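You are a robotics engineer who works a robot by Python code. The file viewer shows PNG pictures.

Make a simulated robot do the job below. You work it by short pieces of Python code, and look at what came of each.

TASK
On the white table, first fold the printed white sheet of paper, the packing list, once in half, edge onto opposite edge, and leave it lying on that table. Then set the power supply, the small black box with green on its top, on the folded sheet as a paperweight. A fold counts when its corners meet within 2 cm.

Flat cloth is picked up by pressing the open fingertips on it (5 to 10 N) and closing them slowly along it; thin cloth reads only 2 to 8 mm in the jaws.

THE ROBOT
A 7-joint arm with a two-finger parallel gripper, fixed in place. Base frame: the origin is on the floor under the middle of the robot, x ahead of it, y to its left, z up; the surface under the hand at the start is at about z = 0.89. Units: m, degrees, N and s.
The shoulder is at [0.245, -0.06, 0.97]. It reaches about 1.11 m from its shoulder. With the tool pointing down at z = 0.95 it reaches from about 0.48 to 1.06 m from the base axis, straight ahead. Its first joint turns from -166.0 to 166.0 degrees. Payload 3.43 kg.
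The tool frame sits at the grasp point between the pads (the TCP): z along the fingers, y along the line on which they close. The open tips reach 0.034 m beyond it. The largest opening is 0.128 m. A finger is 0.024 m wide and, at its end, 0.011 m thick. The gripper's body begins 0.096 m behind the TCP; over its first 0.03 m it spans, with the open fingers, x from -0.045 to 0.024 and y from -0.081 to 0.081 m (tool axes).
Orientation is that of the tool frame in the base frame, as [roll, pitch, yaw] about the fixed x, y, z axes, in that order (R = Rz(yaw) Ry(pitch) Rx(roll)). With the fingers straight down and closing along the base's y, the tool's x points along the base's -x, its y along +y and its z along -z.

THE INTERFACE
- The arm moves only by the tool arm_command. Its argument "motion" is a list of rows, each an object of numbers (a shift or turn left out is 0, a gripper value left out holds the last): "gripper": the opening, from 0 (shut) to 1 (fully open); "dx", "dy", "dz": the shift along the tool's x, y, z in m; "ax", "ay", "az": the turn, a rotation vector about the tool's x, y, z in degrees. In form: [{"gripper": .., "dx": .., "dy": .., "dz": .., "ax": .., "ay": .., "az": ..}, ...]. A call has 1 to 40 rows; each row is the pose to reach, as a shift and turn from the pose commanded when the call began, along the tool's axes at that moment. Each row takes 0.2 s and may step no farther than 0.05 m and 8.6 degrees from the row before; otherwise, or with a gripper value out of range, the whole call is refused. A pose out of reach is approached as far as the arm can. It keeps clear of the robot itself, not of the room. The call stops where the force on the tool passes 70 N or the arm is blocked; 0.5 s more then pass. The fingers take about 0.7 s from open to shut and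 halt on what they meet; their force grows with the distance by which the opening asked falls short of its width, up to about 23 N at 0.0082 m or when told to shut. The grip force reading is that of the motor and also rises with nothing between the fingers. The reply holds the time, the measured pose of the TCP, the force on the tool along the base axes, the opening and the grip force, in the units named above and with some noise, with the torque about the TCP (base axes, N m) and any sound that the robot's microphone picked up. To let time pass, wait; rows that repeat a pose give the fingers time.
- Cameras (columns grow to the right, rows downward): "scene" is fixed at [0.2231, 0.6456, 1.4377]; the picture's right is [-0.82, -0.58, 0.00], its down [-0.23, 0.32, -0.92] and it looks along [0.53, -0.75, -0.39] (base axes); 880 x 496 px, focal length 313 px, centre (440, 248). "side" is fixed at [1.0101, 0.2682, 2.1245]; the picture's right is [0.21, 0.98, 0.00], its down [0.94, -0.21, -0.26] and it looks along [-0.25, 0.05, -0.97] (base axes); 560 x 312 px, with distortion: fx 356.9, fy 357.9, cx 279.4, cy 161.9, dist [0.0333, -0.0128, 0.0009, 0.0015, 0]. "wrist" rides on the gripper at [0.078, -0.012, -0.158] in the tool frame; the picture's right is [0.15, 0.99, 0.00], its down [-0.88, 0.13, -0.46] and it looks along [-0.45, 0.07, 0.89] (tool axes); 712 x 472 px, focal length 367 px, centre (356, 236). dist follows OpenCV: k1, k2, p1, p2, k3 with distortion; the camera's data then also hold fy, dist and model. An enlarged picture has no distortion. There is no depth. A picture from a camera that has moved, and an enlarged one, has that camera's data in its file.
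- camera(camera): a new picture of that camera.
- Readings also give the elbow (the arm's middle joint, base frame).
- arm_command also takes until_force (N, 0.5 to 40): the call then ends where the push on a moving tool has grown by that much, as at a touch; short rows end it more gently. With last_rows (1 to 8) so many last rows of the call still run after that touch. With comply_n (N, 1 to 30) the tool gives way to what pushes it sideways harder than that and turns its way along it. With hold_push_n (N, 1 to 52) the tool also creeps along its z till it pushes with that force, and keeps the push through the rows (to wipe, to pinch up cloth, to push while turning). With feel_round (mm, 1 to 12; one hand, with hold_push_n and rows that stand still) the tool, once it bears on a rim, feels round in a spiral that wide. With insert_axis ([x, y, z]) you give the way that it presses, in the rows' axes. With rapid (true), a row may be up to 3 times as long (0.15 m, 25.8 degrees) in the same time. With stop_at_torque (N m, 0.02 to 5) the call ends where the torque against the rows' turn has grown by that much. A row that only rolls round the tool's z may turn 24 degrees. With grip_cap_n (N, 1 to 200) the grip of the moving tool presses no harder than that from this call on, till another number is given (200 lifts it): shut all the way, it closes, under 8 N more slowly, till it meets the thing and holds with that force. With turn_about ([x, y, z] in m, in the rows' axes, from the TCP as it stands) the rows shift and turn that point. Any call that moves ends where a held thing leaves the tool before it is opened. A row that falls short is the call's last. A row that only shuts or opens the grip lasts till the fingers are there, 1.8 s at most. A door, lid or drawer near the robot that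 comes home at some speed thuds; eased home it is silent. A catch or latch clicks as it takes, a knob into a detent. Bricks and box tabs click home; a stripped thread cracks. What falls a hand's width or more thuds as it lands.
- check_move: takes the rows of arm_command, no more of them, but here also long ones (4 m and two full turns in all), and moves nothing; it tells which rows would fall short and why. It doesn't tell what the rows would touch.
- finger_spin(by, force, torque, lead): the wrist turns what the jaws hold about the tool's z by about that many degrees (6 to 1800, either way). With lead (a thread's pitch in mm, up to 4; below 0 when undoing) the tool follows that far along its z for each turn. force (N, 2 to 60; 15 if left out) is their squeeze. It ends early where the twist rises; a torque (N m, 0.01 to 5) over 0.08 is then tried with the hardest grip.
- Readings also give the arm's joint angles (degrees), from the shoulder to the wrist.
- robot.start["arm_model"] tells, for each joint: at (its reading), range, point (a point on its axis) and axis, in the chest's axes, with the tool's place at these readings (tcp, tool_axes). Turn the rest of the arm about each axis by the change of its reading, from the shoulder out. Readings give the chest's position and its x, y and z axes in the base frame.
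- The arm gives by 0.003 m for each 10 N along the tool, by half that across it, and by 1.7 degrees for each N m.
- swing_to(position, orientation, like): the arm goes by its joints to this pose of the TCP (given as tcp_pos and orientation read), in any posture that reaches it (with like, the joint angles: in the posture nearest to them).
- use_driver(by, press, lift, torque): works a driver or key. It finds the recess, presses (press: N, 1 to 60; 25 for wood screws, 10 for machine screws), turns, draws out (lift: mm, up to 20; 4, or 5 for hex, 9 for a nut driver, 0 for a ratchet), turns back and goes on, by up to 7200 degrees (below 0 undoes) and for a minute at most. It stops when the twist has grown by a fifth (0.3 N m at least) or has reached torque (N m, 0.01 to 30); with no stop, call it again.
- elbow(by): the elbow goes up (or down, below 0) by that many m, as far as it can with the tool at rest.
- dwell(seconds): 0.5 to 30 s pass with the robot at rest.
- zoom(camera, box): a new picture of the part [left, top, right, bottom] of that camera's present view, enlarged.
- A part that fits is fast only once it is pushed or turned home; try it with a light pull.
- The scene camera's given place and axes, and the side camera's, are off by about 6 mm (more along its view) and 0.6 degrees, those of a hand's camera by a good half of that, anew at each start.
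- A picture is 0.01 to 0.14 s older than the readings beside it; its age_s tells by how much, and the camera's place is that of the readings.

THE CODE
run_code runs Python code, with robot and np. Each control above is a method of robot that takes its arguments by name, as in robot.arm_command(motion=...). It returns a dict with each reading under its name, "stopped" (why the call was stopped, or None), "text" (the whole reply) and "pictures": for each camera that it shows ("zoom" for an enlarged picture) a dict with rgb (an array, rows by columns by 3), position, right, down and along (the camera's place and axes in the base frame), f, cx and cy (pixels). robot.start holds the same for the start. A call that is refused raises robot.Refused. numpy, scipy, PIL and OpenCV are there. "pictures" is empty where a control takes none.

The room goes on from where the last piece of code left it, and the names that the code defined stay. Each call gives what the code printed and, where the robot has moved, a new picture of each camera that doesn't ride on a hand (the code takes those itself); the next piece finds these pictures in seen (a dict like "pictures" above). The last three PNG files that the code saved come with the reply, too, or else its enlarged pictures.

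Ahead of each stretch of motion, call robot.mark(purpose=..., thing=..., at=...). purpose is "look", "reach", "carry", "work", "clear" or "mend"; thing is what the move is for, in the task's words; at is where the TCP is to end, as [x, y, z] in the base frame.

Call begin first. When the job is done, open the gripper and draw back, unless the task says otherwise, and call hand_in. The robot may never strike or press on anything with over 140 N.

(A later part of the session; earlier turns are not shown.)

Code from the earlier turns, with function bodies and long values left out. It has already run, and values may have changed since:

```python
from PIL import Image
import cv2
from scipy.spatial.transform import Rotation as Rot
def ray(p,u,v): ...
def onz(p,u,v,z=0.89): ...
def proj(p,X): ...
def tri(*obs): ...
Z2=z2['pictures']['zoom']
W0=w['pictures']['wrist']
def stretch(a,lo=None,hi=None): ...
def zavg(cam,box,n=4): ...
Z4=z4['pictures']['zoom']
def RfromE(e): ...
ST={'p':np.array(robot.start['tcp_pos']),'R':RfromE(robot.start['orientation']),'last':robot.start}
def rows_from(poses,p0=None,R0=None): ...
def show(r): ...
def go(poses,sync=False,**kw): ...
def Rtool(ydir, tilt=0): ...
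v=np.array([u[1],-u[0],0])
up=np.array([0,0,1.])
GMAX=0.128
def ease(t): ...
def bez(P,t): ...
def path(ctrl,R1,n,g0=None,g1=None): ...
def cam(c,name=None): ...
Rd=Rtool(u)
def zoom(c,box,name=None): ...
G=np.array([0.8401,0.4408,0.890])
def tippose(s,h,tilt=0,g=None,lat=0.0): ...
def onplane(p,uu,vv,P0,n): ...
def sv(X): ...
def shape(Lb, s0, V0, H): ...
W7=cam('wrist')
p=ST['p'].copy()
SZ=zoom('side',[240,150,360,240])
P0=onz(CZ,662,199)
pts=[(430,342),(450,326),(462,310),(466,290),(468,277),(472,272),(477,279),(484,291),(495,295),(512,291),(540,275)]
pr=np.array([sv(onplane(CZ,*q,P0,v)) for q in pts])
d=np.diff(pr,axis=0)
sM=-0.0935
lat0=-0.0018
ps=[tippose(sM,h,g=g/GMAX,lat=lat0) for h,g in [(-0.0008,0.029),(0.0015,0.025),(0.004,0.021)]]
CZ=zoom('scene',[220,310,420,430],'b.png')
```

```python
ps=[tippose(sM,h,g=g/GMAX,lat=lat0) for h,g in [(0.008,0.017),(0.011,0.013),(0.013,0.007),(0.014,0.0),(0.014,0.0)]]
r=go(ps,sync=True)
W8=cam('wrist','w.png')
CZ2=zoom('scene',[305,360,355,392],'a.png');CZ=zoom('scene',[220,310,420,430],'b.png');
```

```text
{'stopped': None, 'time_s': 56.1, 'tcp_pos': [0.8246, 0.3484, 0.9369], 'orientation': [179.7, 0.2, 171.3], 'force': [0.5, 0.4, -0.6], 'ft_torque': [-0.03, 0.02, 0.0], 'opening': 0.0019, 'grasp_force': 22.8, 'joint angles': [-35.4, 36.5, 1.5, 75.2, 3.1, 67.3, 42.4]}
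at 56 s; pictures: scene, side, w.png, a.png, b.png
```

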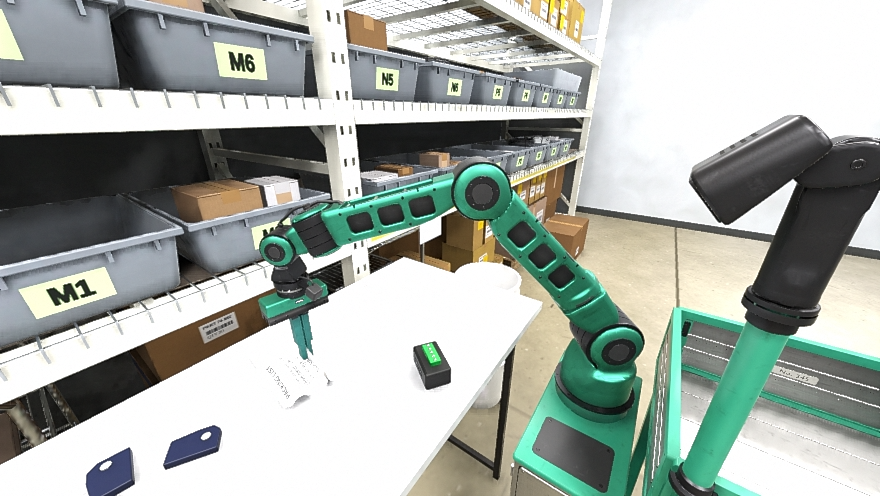

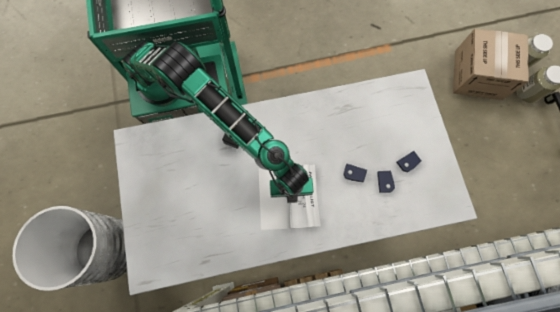

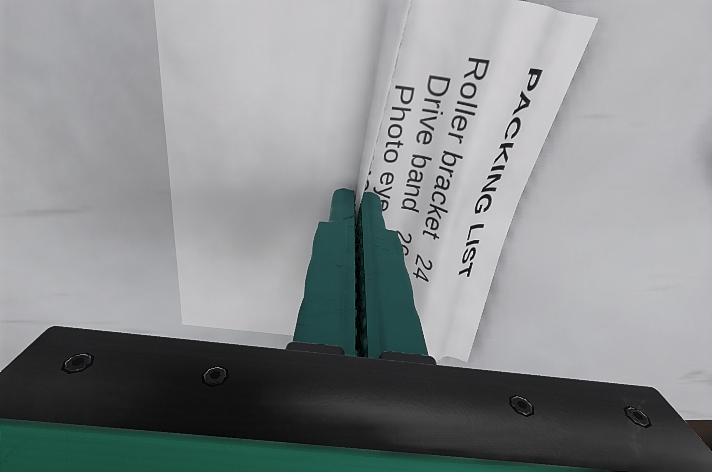

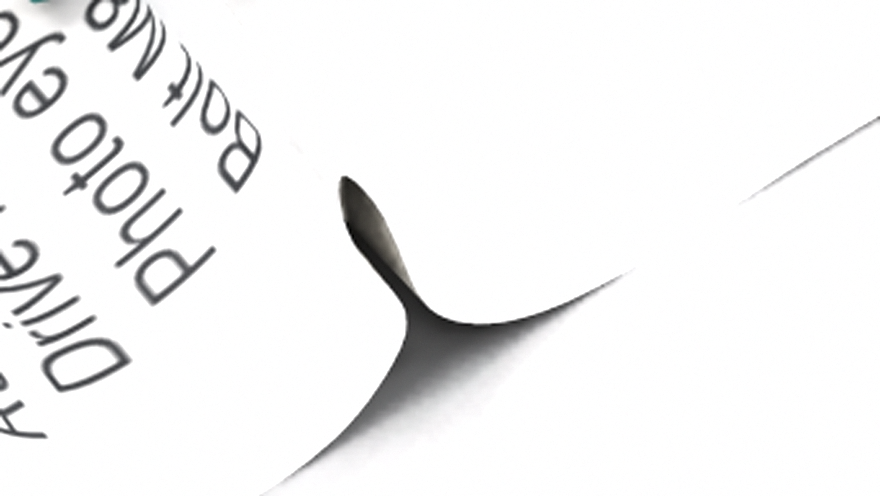

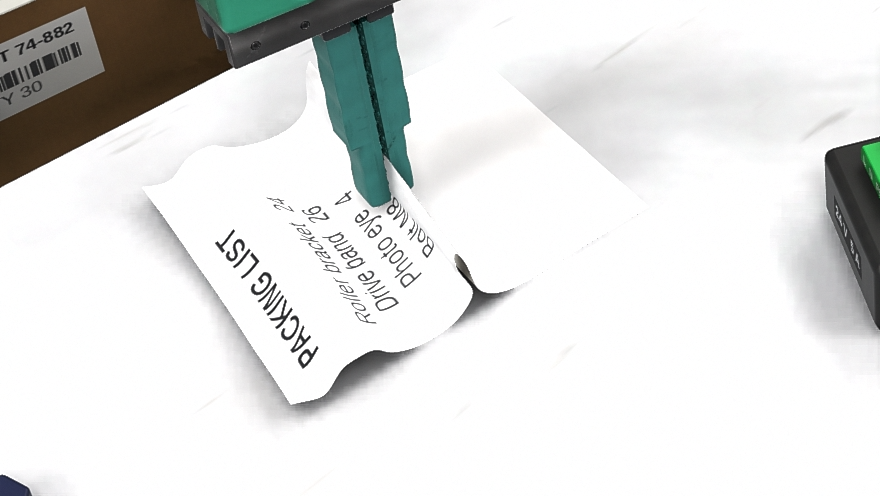

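```python
n=12
ps=[]
for i in range(1,n+1):
    e=ease(i/n)
    s,h=bez([(sM,0.014),(sM,0.08),(sM-0.003,0.122)],e)
    ps.append(tippose(s,h,tilt=22*e**2,lat=lat0))
robot.mark(purpose='work',thing='packing list',at=ps[-1][0].tolist())
r=go(ps,sync=True)
W9=cam('wrist','w.png')
SZ=zoom('side',[240,150,360,240],'a.png');CZ=zoom('scene',[220,290,420,410],'b.png');
```

```text
{'stopped': None, 'time_s': 58.8, 'tcp_pos': [0.8208, 0.3349, 1.0442], 'orientation': [158.0, 0.1, 171.1], 'force': [0.0, 0.1, 0.5], 'ft_torque': [0.01, 0.01, 0.05], 'opening': 0.0019, 'grasp_force': 23.1, 'joint angles': [-11.7, 25.9, 22.7, 83.1, -12.1, 57.2, 50.9]}
at 59 s; pictures: scene, side, w.png, a.png, b.png
```

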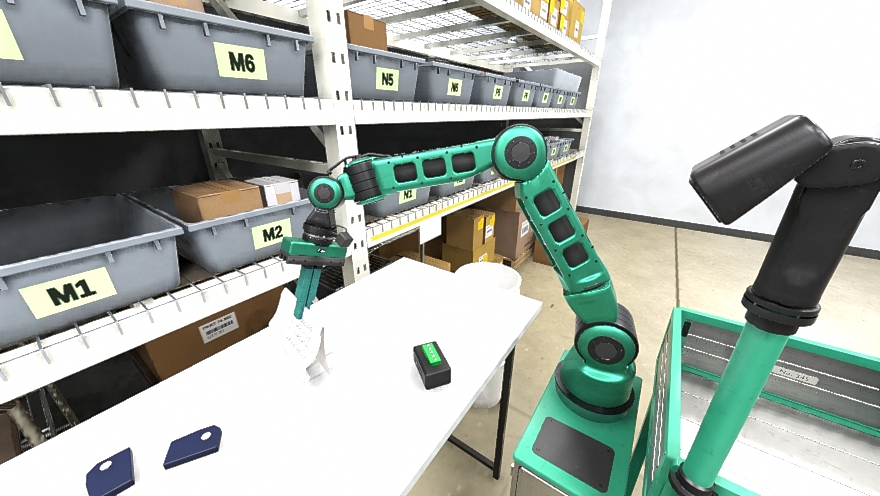

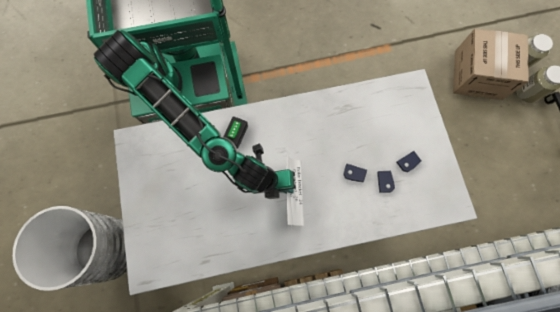

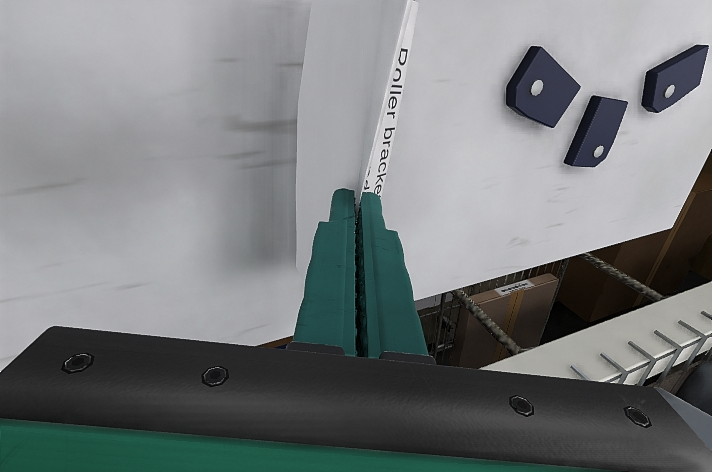

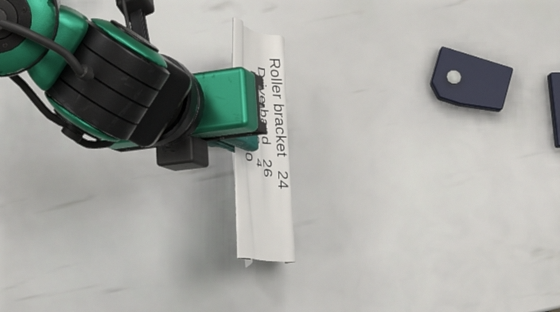

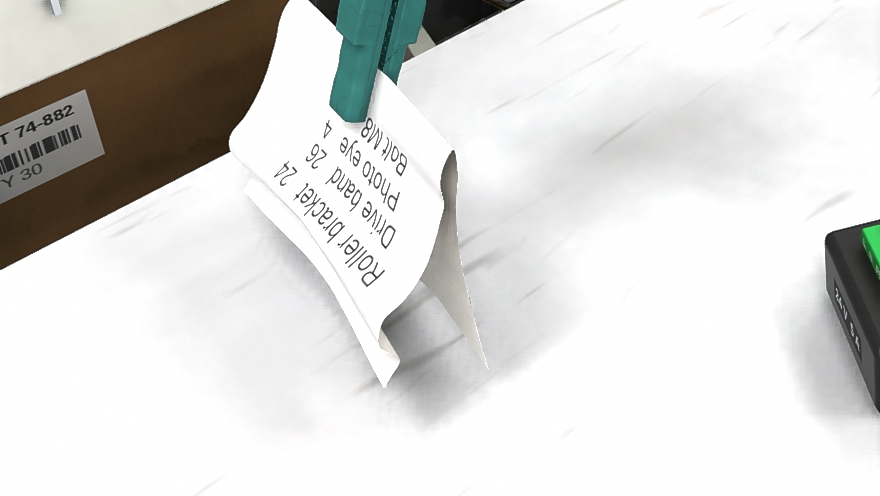

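```python
P0=G-0.1093*v
for nm,pts in (('B',[(453,150),(443,170),(442,205),(434,245),(415,288),(385,320),(379,340),(398,360),(385,388)]),('A',[(453,150),(457,180),(456,215),(465,280),(488,371)])):
    pr=np.array([sv(onplane(CZ,*q,P0,v)) for q in pts]);d=np.diff(pr,axis=0)
    print(nm,pr[0],np.linalg.norm(pr[0]-pr[-1]));print(np.c_[pr[1:,[0,2]],np.cumsum(np.linalg.norm(d,axis=1)),np.degrees(np.arctan2(d[:,0],-d[:,2]))])
n=12
ps=[]
for i in range(1,n+1):
    e=ease(i/n)
    s,h,t=bez([(sM-0.003,0.122,22),(sM-0.008,0.124,50),(-0.135,0.085,55)],e)
    ps.append(tippose(s,h,tilt=t,lat=lat0))
print(robot.check_move(motion=rows_from(ps+[tippose(-0.168,0.02,55,lat=lat0),tippose(-0.21,0.04,55,lat=lat0)]))['text'])
robot.mark(purpose='work',thing='packing list',at=tippose(-0.168,0.02,55,lat=lat0)[0].tolist())
r=go(ps,sync=True);print(r['elbow'])
W9=cam('wrist','w.png')
SZ=zoom('side',[220,150,340,240],'a.png');CZ=zoom('scene',[240,290,440,410],'b.png');
```

```text
B [-0.1004 -0.1093  0.1533] 0.12667309158800402
[[ -0.0939   0.145    0.0106  37.8327]
 [ -0.0903   0.1258   0.0301  10.4948]
 [ -0.0829   0.1055   0.0516  20.0467]
 [ -0.0701   0.0868   0.0744  34.4757]
 [ -0.0533   0.0778   0.0933  61.8867]
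 [ -0.0487   0.0684   0.1039  26.0139]
 [ -0.0553   0.0506   0.1228 -20.3849]
 [ -0.0466   0.0386   0.1376  35.8868]]
A [-0.1004 -0.1093  0.1533] 0.1417781756485577
[[-0.0997  0.1356  0.0177  2.1221]
 [-0.0962  0.1161  0.0375 10.3163]
 [-0.0948  0.0756  0.0781  1.9749]
 [-0.0981  0.0116  0.1422 -2.936 ]]
every row is in reach
{'stopped': None, 'time_s': 62.3, 'tcp_pos': [0.814, 0.2786, 0.994], 'orientation': [125.2, 0.1, 171.2], 'force': [-0.2, 0.3, 0.9], 'ft_torque': [-0.04, 0.0, -0.05], 'opening': 0.0019, 'grasp_force': 23.3, 'joint angles': [13.1, 27.4, 29.0, 107.6, -40.1, 19.5, 42.6]}
[0.4837, -0.095, 1.3566]
at 63 s; pictures: scene, side, w.png, a.png, b.png
```

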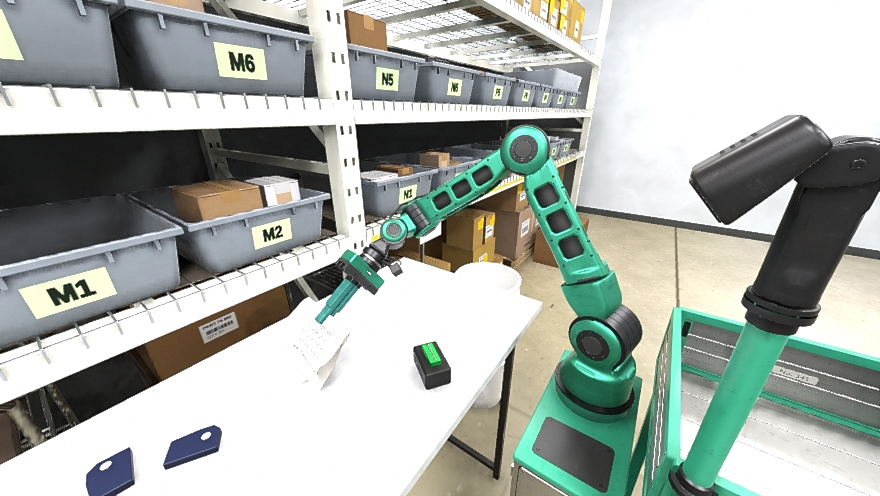

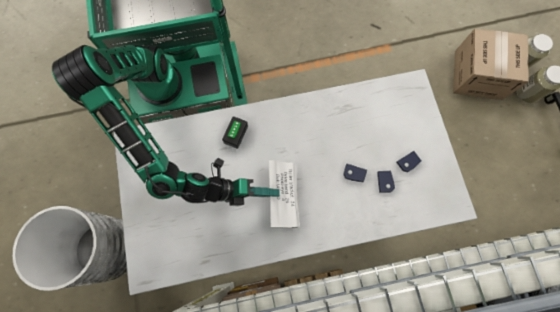

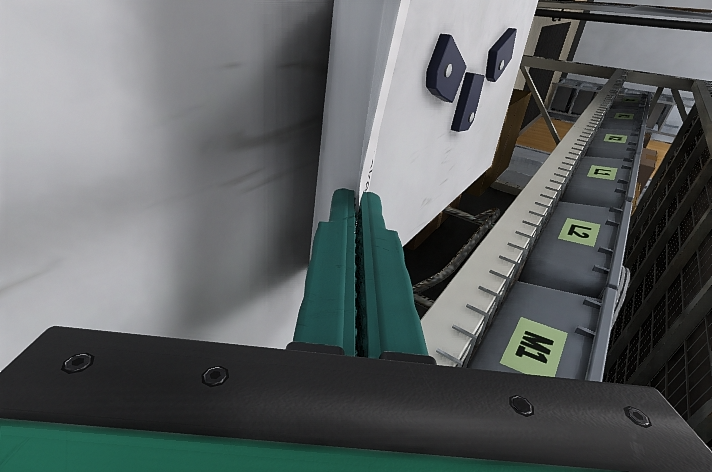

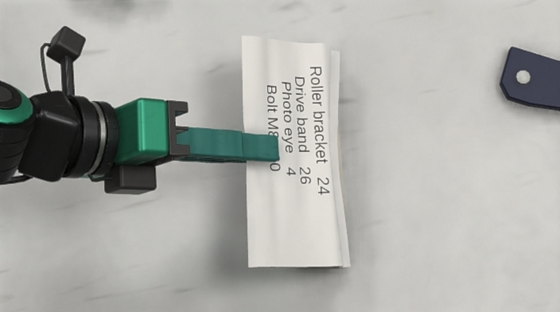

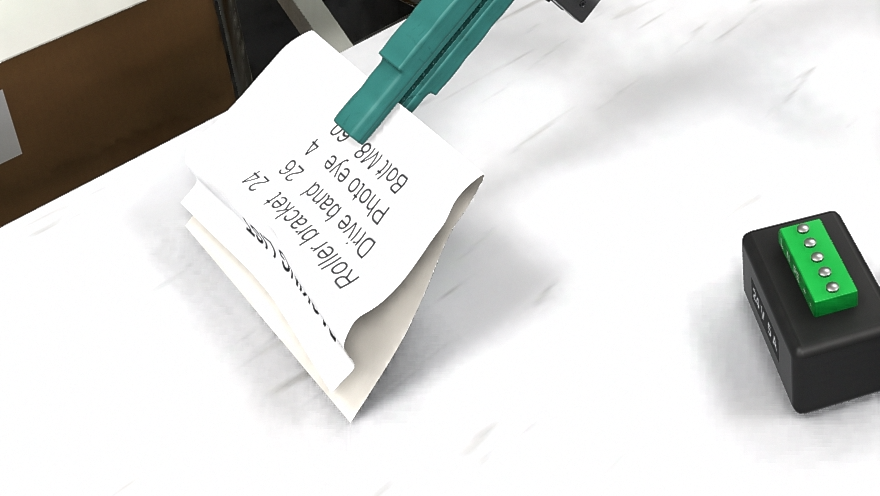

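```python
n=9
ps=[]
for i in range(1,n+1):
    e=ease(i/n)
    s,h=bez([(-0.135,0.085),(-0.161,0.056),(-0.168,0.022)],e)
    ps.append(tippose(s,h,tilt=55,lat=lat0))
r=go(ps,sync=True);print(r['elbow'])
W9=cam('wrist','w.png')
SZ=zoom('side',[220,150,340,240],'a.png');CZ=zoom('scene',[240,290,440,410],'b.png');
```

```text
{'stopped': None, 'time_s': 64.6, 'tcp_pos': [0.8086, 0.2473, 0.9311], 'orientation': [125.2, 0.1, 171.2], 'force': [-0.2, 0.2, -0.2], 'ft_torque': [0.01, 0.03, 0.01], 'opening': 0.0019, 'grasp_force': 22.8, 'joint angles': [14.5, 31.4, 26.1, 112.6, -40.5, 15.6, 34.1]}
[0.5082, -0.1072, 1.3423]
at 65 s; pictures: scene, side, w.png, a.png, b.png
```

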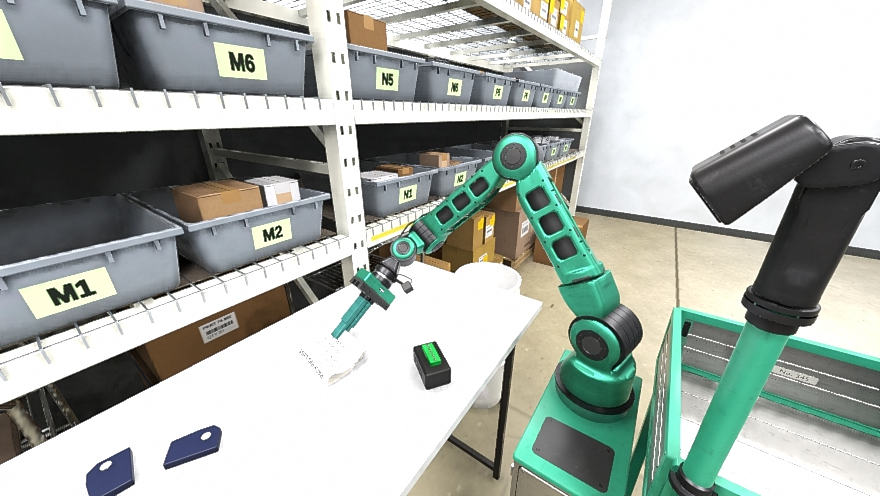

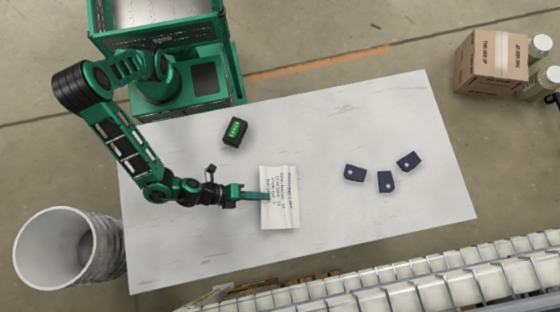

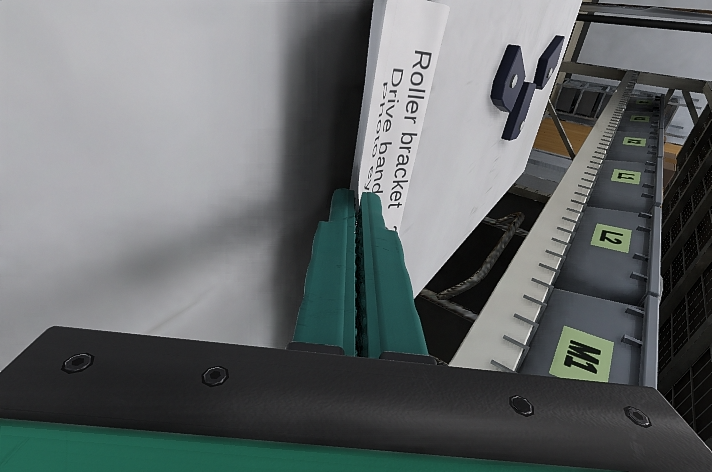

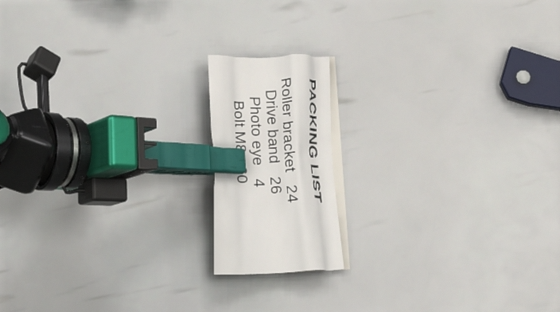

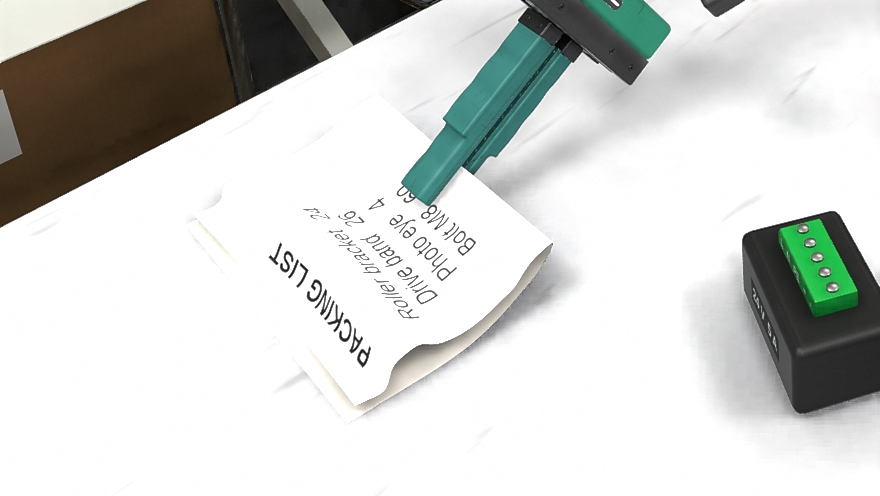

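```python
ps=[tippose(s,h,55,g/GMAX,lat0) for s,h,g in [(-0.168,0.022,0.018),(-0.171,0.022,0.018),(-0.178,0.022,0.018),(-0.188,0.023,0.018),(-0.200,0.026,0.018),(-0.211,0.033,0.018),(-0.218,0.042,0.018),(-0.221,0.048,0.018)]]
robot.mark(purpose='clear',thing='packing list',at=ps[-1][0].tolist())
r=go(ps,sync=True)
W10=cam('wrist','w.png')
SZ=zoom('side',[220,150,340,240],'a.png');CZ=zoom('scene',[260,310,400,400],'b.png');
```

```text
{'stopped': None, 'time_s': 67.1, 'tcp_pos': [0.802, 0.1948, 0.9589], 'orientation': [125.0, 0.5, 171.1], 'force': [0.1, 0.4, 0.2], 'ft_torque': [0.0, -0.02, 0.0], 'opening': 0.0177, 'grasp_force': 0.1, 'joint angles': [20.5, 27.7, 25.0, 114.0, -45.9, 20.0, 33.5]}
at 67 s; pictures: scene, side, w.png, a.png, b.png
```

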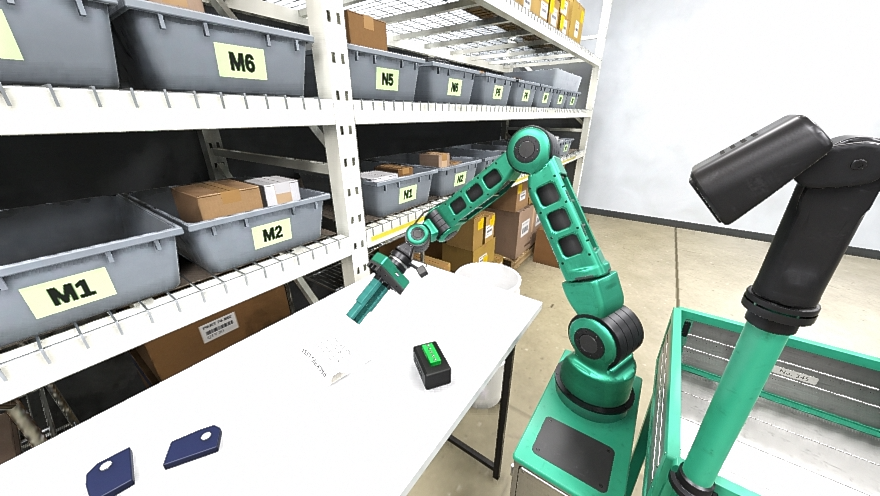

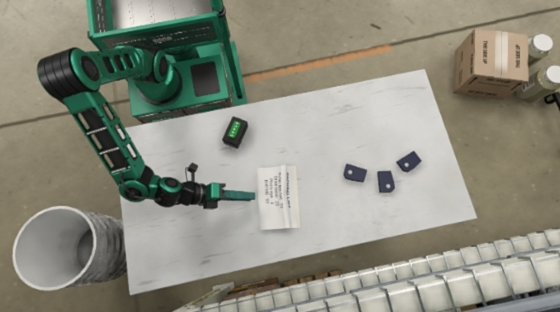

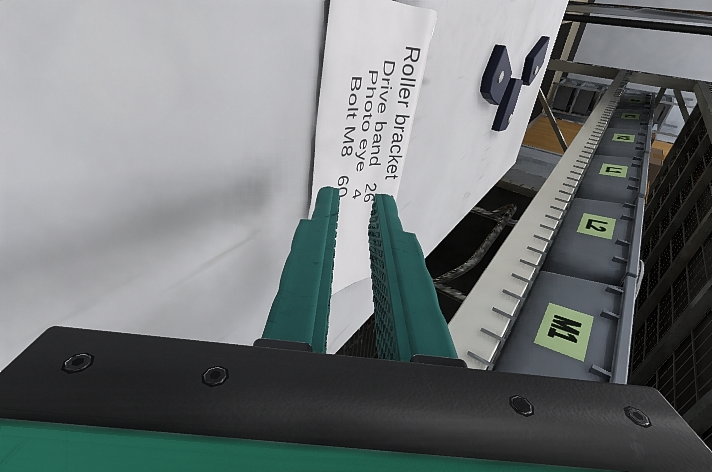

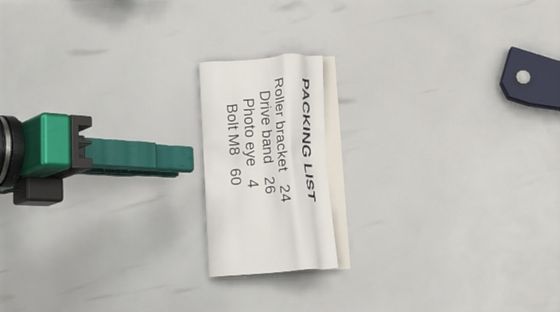

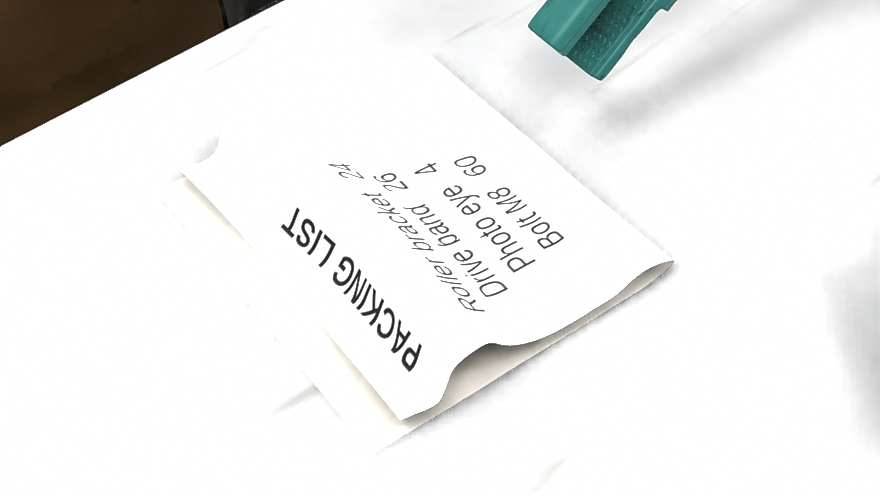

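```python
Sn=zavg('side',[250,155,345,208]);Sf=zavg('side',[250,190,345,243])
Image.fromarray(cv2.resize(np.vstack([stretch(Sn['rgb'],150,240)[:156],stretch(Sf['rgb'],150,240)[156:]]),None,fx=2,fy=2,interpolation=cv2.INTER_CUBIC)).save('a.png')
Cz=zavg('scene',[260,315,406,397],6)
Image.fromarray(stretch(Cz['rgb'],215,255)).save('b.png')
Wz=zavg('wrist',[300,0,480,120]);Image.fromarray(Wz['rgb']).save('c.png')
```

```text
at 67 s; pictures: a.png, b.png, c.png
```

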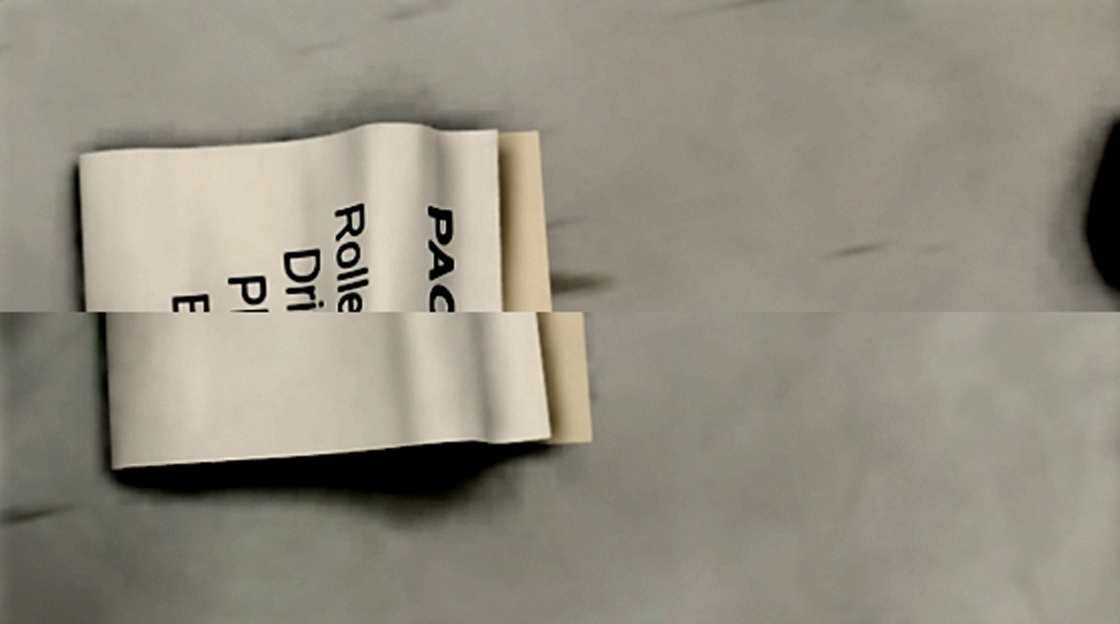

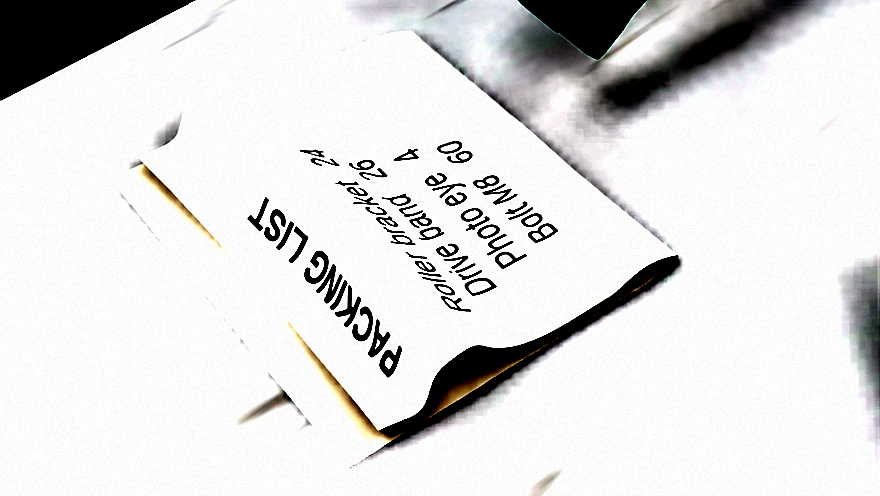

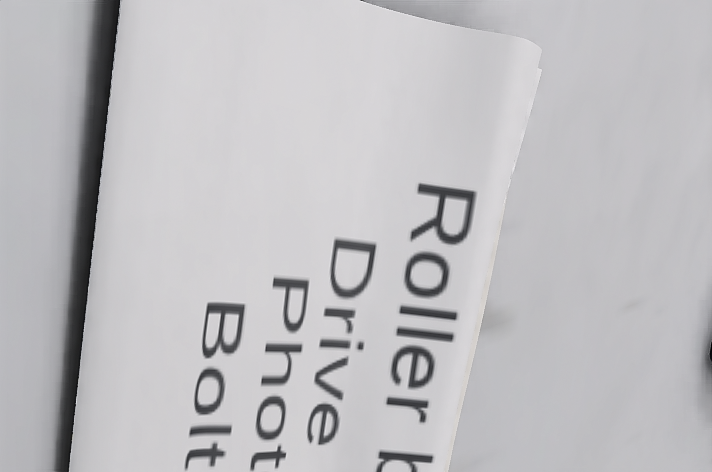

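```python
def T(*o):
    X,e=tri(*o);return sv(X),e
An=T((Sn,539/2,131/2),(Cz,348,470));Bn=T((Sn,497/2,129.5/2),(Cz,379,430))
Af=T((Sf,592.5/2,441/2),(Cz,112,184));Bf=T((Sf,549.5/2,437.5/2),(Cz,140,160))
Fn=T((Sn,80/2,155/2),(Cz,679,256));Ff=T((Sf,112/2,468/2),(Cz,412,30))
for n_,q in dict(An=An,Bn=Bn,Af=Af,Bf=Bf,Fn=Fn,Ff=Ff).items(): print(n_,q)
print(np.linalg.norm(An[0]-Bn[0]),np.linalg.norm(Af[0]-Bf[0]))
P0=onz(Cz,348,470)
pts=[(379,430),(400,421),(420,411),(428,398),(433,380),(445,364),(478,344),(500,347),(530,342),(570,322),(620,287),(660,260),(679,256)]
pr=np.array([sv(onplane(Cz,*q,P0,v)) for q in pts]);d=np.diff(pr,axis=0)
print(np.c_[pr[1:,[0,2]],np.cumsum(np.linalg.norm(d,axis=1)),np.degrees(np.arctan2(d[:,2],-d[:,0]))]);print(pr[0],sv(P0))
# box top corners
for s,t in [((246,77),(556,272)),((317,103),(373,322)),((265,219),(284,116)),((192,190),(446,77))]: print(tri((Z2,*s),(Z4,*t)))
print(onz(Z4,379,427),onz(Z4,556,376))
print([tri((W0,*a_),(Z4,*b_)) for a_,b_ in [((181.5,183),(440,208)),((176,191.5),(426.5,182)),((170,200),(413.5,157))]])
```

```text
An (array([-0.0652, -0.1138,  0.0036]), [np.float64(0.0024), np.float64(0.0024)])
Bn (array([-0.0784, -0.113 ,  0.0117]), [np.float64(0.0023), np.float64(0.0023)])
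Af (array([-0.0657,  0.1009,  0.0028]), [np.float64(0.0026), np.float64(0.0026)])
Bf (array([-0.0782,  0.0996,  0.0089]), [np.float64(0.0027), np.float64(0.0027)])
Fn (array([-0.2043, -0.1138,  0.0085]), [np.float64(0.0016), np.float64(0.0016)])
Ff (array([-0.2039,  0.1006,  0.0098]), [np.float64(0.0027), np.float64(0.0027)])
0.015486170397243416 0.013916891804735548
[[ -0.0849   0.0073   0.008  -11.923 ]
 [ -0.0926   0.0063   0.0156  -7.2398]
 [ -0.0962   0.0099   0.0207  43.9405]
 [ -0.0991   0.0164   0.0279  65.7684]
 [ -0.1045   0.0202   0.0344  35.7064]
 [ -0.1177   0.0203   0.0477   0.3739]
 [ -0.1258   0.0131   0.0585 -41.8181]
 [ -0.1376   0.0071   0.0718 -26.7802]
 [ -0.1547   0.005    0.089   -6.8774]
 [ -0.1774   0.0071   0.1118   5.1374]
 [ -0.1962   0.0083   0.1306   3.7006]
 [ -0.2049   0.0046   0.14   -22.8625]]
[-0.0771 -0.1096  0.009 ] [-0.0641 -0.1096  0.    ]
(array([0.5011, 0.2101, 0.9369]), [np.float64(0.0007), np.float64(0.0007)])
(array([0.5332, 0.2581, 0.938 ]), [np.float64(0.0013), np.float64(0.0013)])
(array([0.6127, 0.204 , 0.9368]), [np.float64(0.0011), np.float64(0.0011)])
(array([0.5801, 0.1565, 0.9368]), [np.float64(0.0017), np.float64(0.0017)])
[0.5366 0.2541 0.89  ] [0.5035 0.2065 0.89  ]
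[(array([0.5461, 0.211 , 0.9383]), [np.float64(0.0011), np.float64(0.0011)]), (array([0.5566, 0.2043, 0.9383]), [np.float64(0.0014), np.float64(0.0014)]), (array([0.5682, 0.1962, 0.9367]), [np.float64(0.0016), np.float64(0.0016)])]
at 67 s; pictures: none, as the robot has not moved
```

```python
print(onz(W0,170,200,0.947))
yb=np.array([0.561,0.828,0]);Rb=Rtool(yb)
Pb=np.array([0.559,0.207,0.945])
ps=path([np.array([0.77,0.185,1.05]),Pb+[0.04,0,0.12],Pb+[0,0,0.065]],Rb,18,0.018/GMAX,0.092/GMAX)
print(robot.check_move(motion=rows_from(ps+[(Pb,Rb,None)]))['text'])
robot.mark(purpose='reach',thing='power supply',at=Pb.tolist())
r=go(ps,sync=True)
W11=cam('wrist','w.png')
zoom('scene',[370,280,510,400],'a.png');
```

```text
[0.565  0.2017 0.947 ]
every row is in reach
{'stopped': None, 'time_s': 71.2, 'tcp_pos': [0.5577, 0.208, 1.0085], 'orientation': [-180.0, 0.2, 146.1], 'force': [0.5, 0.0, -0.7], 'ft_torque': [0.01, 0.01, 0.02], 'opening': 0.0926, 'grasp_force': 0.0, 'joint angles': [0.3, -2.6, 40.9, 121.0, -2.1, 60.3, 76.4]}
at 71 s; pictures: scene, side, w.png, a.png
```

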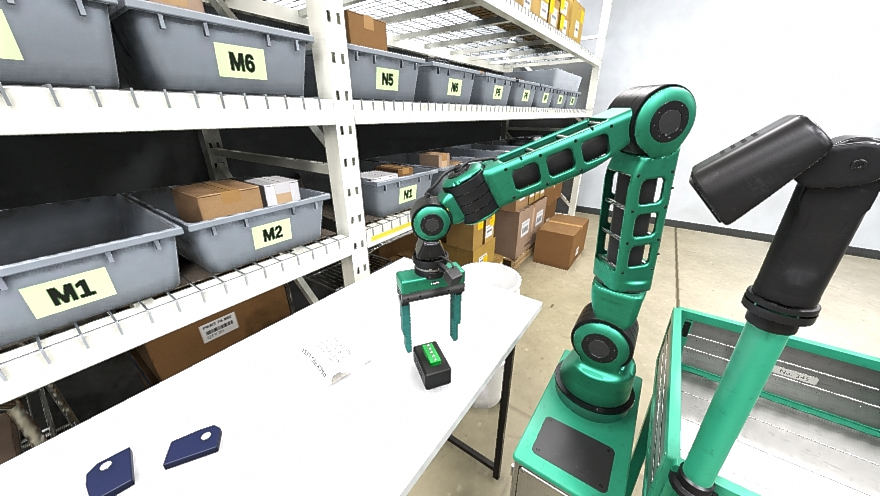

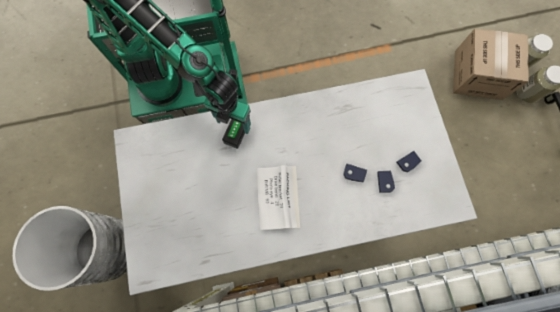

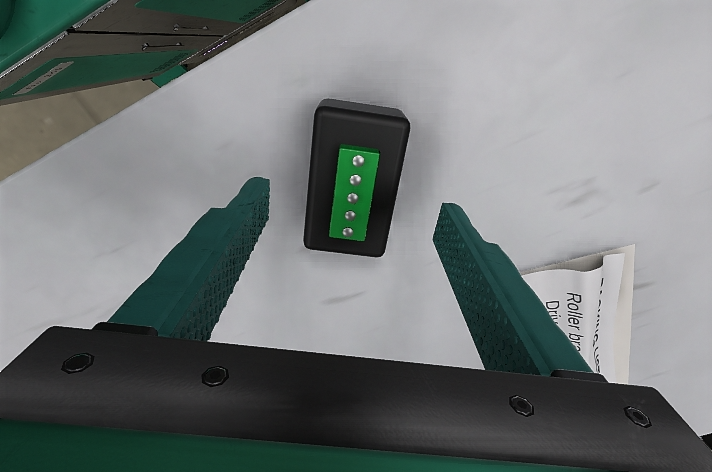

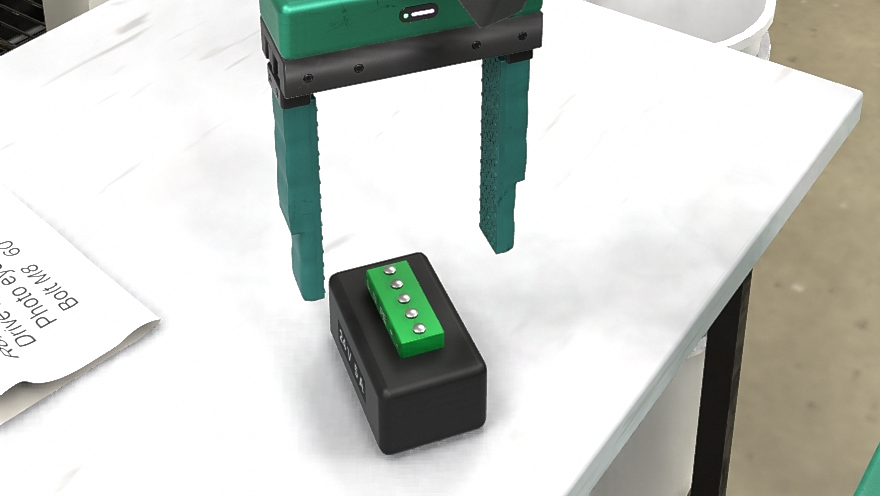

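```python
q=[onz(W11,a_+4,b_-4,0.947) for a_,b_ in [(358,160.5),(352.5,198),(347.5,232)]];print(q)
d=q[2]-q[0];ang=np.degrees(np.arctan2(d[1],d[0]));print(ang,np.linalg.norm(d))
assert np.linalg.norm(q[1][:2]-Pb[:2])<0.008 and abs(ang+34)<3
Pb=np.array([q[1][0],q[1][1],0.945])
robot.mark(purpose='reach',thing='power supply',at=Pb.tolist())
ps=path([Pb+[0,0,0.03],Pb],Rb,7)+[(Pb,Rb,0.068/GMAX),(Pb,Rb,0.040/GMAX)]
r=go(ps,sync=True)
W12=cam('wrist','w.png')
zoom('scene',[370,280,510,400],'a.png');
```

```text
[array([0.5419, 0.2198, 0.947 ]), array([0.5623, 0.2065, 0.947 ]), array([0.5826, 0.1932, 0.947 ])]
-33.25561381627295 0.04863433379742225
{'stopped': 'stopped in row 8: the force on the tool passed its limit at 72 N (the readings are from after the stop); the commanded pose is now the measured one', 'time_s': 73.1, 'tcp_pos': [0.5614, 0.209, 0.9749], 'orientation': [-173.8, 0.4, 146.3], 'force': [-1.6, 1.2, 5.1], 'ft_torque': [-0.1, 0.22, -0.08], 'opening': 0.0916, 'grasp_force': 0.7, 'joint angles': [-4.7, 5.0, 42.7, 120.1, 11.1, 61.4, 71.8]}
at 73 s; hardest force stop 72 N; pictures: scene, side, w.png, a.png
```

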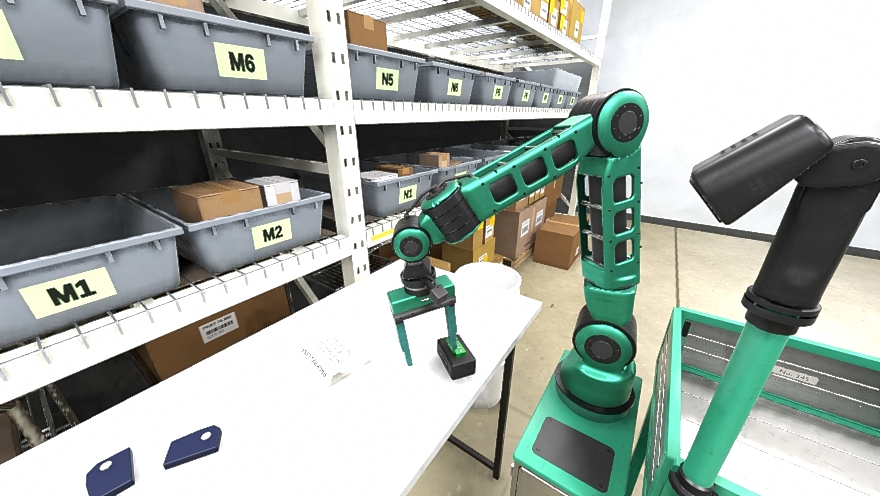

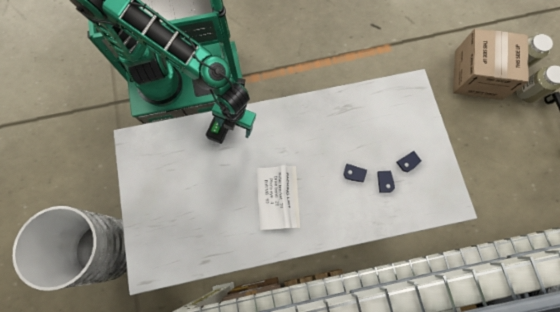

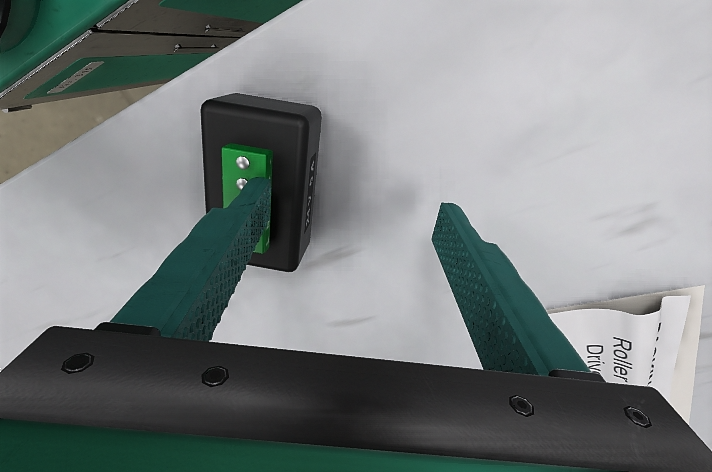

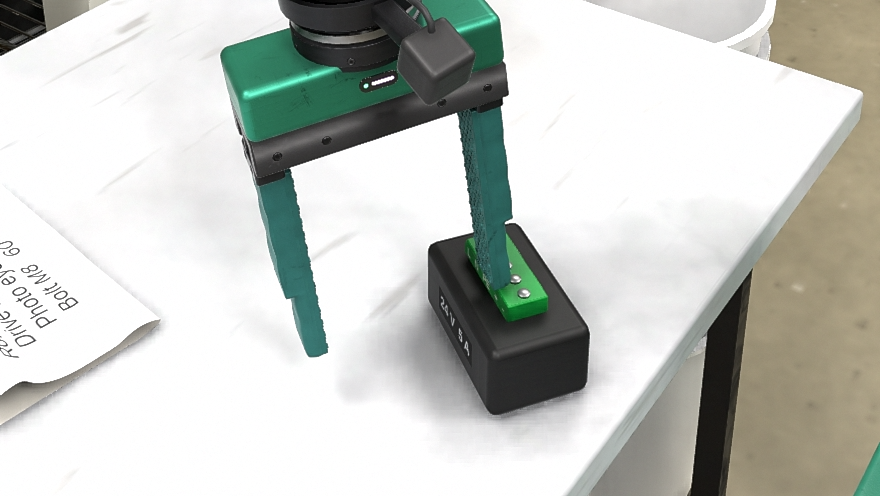

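```python
print(r['text'])
ST['p']=np.array(r['tcp_pos']);ST['R']=RfromE(r['orientation'])
M=robot.start['arm_model'];CP=np.array(r['chest position']);CA=np.array(r['chest axes']).T
def fk(qd):
    R=np.eye(3);t=np.zeros(3);ax=[];pt=[]
    for i in range(7):
        a=np.array(M['axis'][i]);a/=np.linalg.norm(a);p=np.array(M['point'][i])
        ax.append(CA@R@a);pt.append(CP+CA@(R@p+t))
        Ri=Rot.from_rotvec(a*np.radians(qd[i]-M['at'][i])).as_matrix()
        t=t+R@(p-Ri@p);R=R@Ri
    P=CP+CA@(R@np.array(M['tcp'])+t);Rt=CA@R@np.array(M['tool_axes']).T
    J=np.array([np.r_[np.cross(a,P-p),0.3*a] for a,p in zip(ax,pt)]).T
    return P,Rt,J
for qd in ([0.3,-2.6,40.9,121.0,-2.1,60.3,76.4],r['joint angles'],[-35.4,36.5,1.5,75.2,3.1,67.3,42.4]):
    P,Rt,J=fk(qd);print(P,np.linalg.svd(J)[1],np.degrees(np.linalg.pinv(J)@[0,0,-0.063,0,0,0]))
Wz=zoom('wrist',[140,80,410,280],'w.png');Cb=zoom('scene',[410,315,500,390],'a.png');Sb=zoom('side',[180,95,270,160],'b.png')
print([onz(W12,a_+4,b_-4,0.947) for a_,b_ in [(243,162),(242,184)]])
```

```text
time_s: 73.1
tcp_pos: [0.5614, 0.209, 0.9749]
orientation: [-173.8, 0.4, 146.3]
force: [-1.6, 1.2, 5.1]
ft_torque: [-0.1, 0.22, -0.08]
opening: 0.0916
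grasp_force: 0.7
joint angles: [-4.7, 5.0, 42.7, 120.1, 11.1, 61.4, 71.8]
elbow: [0.3134, -0.0264, 1.4214]
joints allow a turn about the tool's z of: [100.0, -240.0]
chest position: [0.2585, -0.0008, 0.9666]
chest axes: [[0.9999, 0.0, -0.0135], [0.0, 1.0, 0.0], [0.0135, 0.0, 0.9999]]
stops so far: 1, the hardest at 72 N
stopped in row 8: the force on the tool passed its limit at 72 N (the readings are from after the stop); the commanded pose is now the measured one
[0.5448 0.2076 1.0162] [0.8086 0.7634 0.349  0.2387 0.1941 0.1008] [-1.2388  4.3978  2.3817  6.1458  6.3352 -9.4033 -1.9889]
[0.5488 0.2084 0.9821] [0.8082 0.7628 0.3567 0.2372 0.2101 0.095 ] [-1.989   5.1318  0.597   5.3479  3.5437 -9.3737  0.42  ]
[0.8124 0.3485 0.9503] [1.0415 0.9553 0.426  0.3217 0.1566 0.1224] [ 0.3053  2.3928  0.4252  4.9863 -0.1692 -7.378   0.3046]
[array([0.5105, 0.1654, 0.947 ]), array([0.5205, 0.1582, 0.947 ])]
at 73 s; pictures: w.png, a.png, b.png
```

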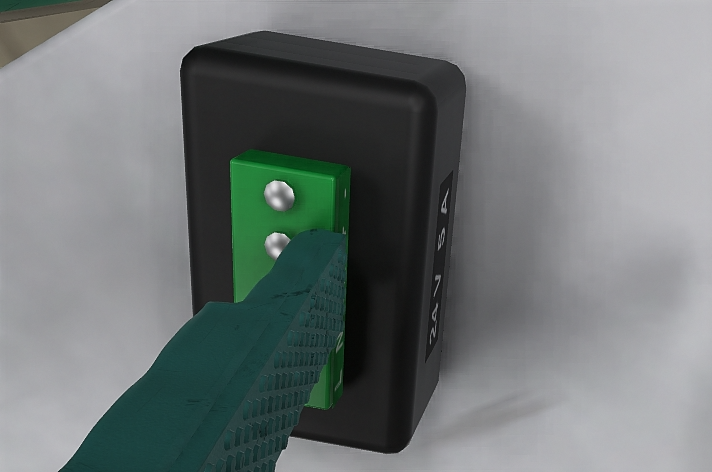

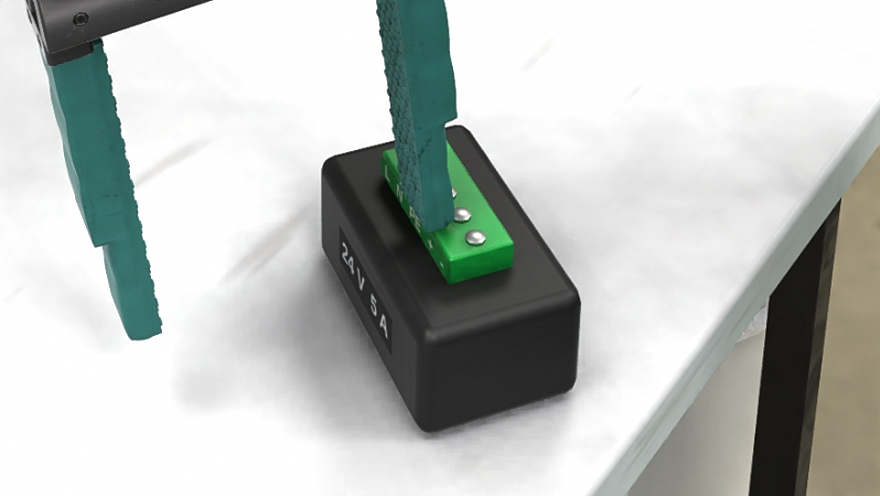

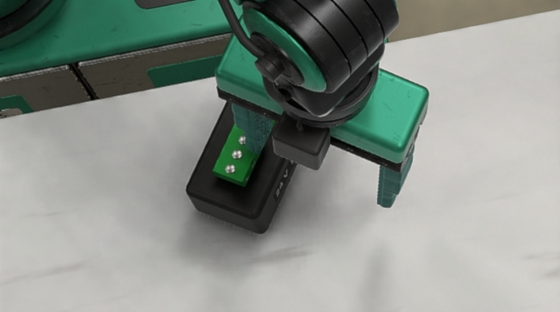

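```python
print([onz(Sb,*t,0.9503)+[0.005,0,0] for t in [(242.5,140),(236.5,155),(229.5,169.5)]],[onz(Cb,*t,0.9503) for t in [(475.5,238),(461,215)]])
Pb=np.array([0.531,0.151,0.945]);a_=np.radians(-35)
Rb=Rtool([-np.sin(a_),np.cos(a_)])
robot.mark(purpose='mend',thing='power supply',at=(Pb+[0,0,0.05]).tolist())
ps=path([ST['p']+[0,0,0.035],Pb+[0.006,0.012,0.06],Pb+[0,0,0.05]],Rb,9)
r=go(ps,sync=True)
W13=cam('wrist','w.png')
zoom('scene',[390,280,530,400],'a.png');
```

```text
[array([0.5297, 0.1511, 0.9503]), array([0.5402, 0.1449, 0.9503]), array([0.5501, 0.1381, 0.9503])] [array([0.5063, 0.1672, 0.9503]), array([0.5164, 0.1604, 0.9503])]
{'stopped': None, 'time_s': 75.4, 'tcp_pos': [0.5321, 0.1482, 0.9923], 'orientation': [178.4, -0.1, 144.7], 'force': [-0.2, 0.3, 0.4], 'ft_torque': [0.0, 0.01, 0.0], 'opening': 0.0916, 'grasp_force': 0.0, 'joint angles': [3.1, -11.2, 32.9, 130.4, -11.6, 56.3, 74.5]}
at 75 s; pictures: scene, side, w.png, a.png
```

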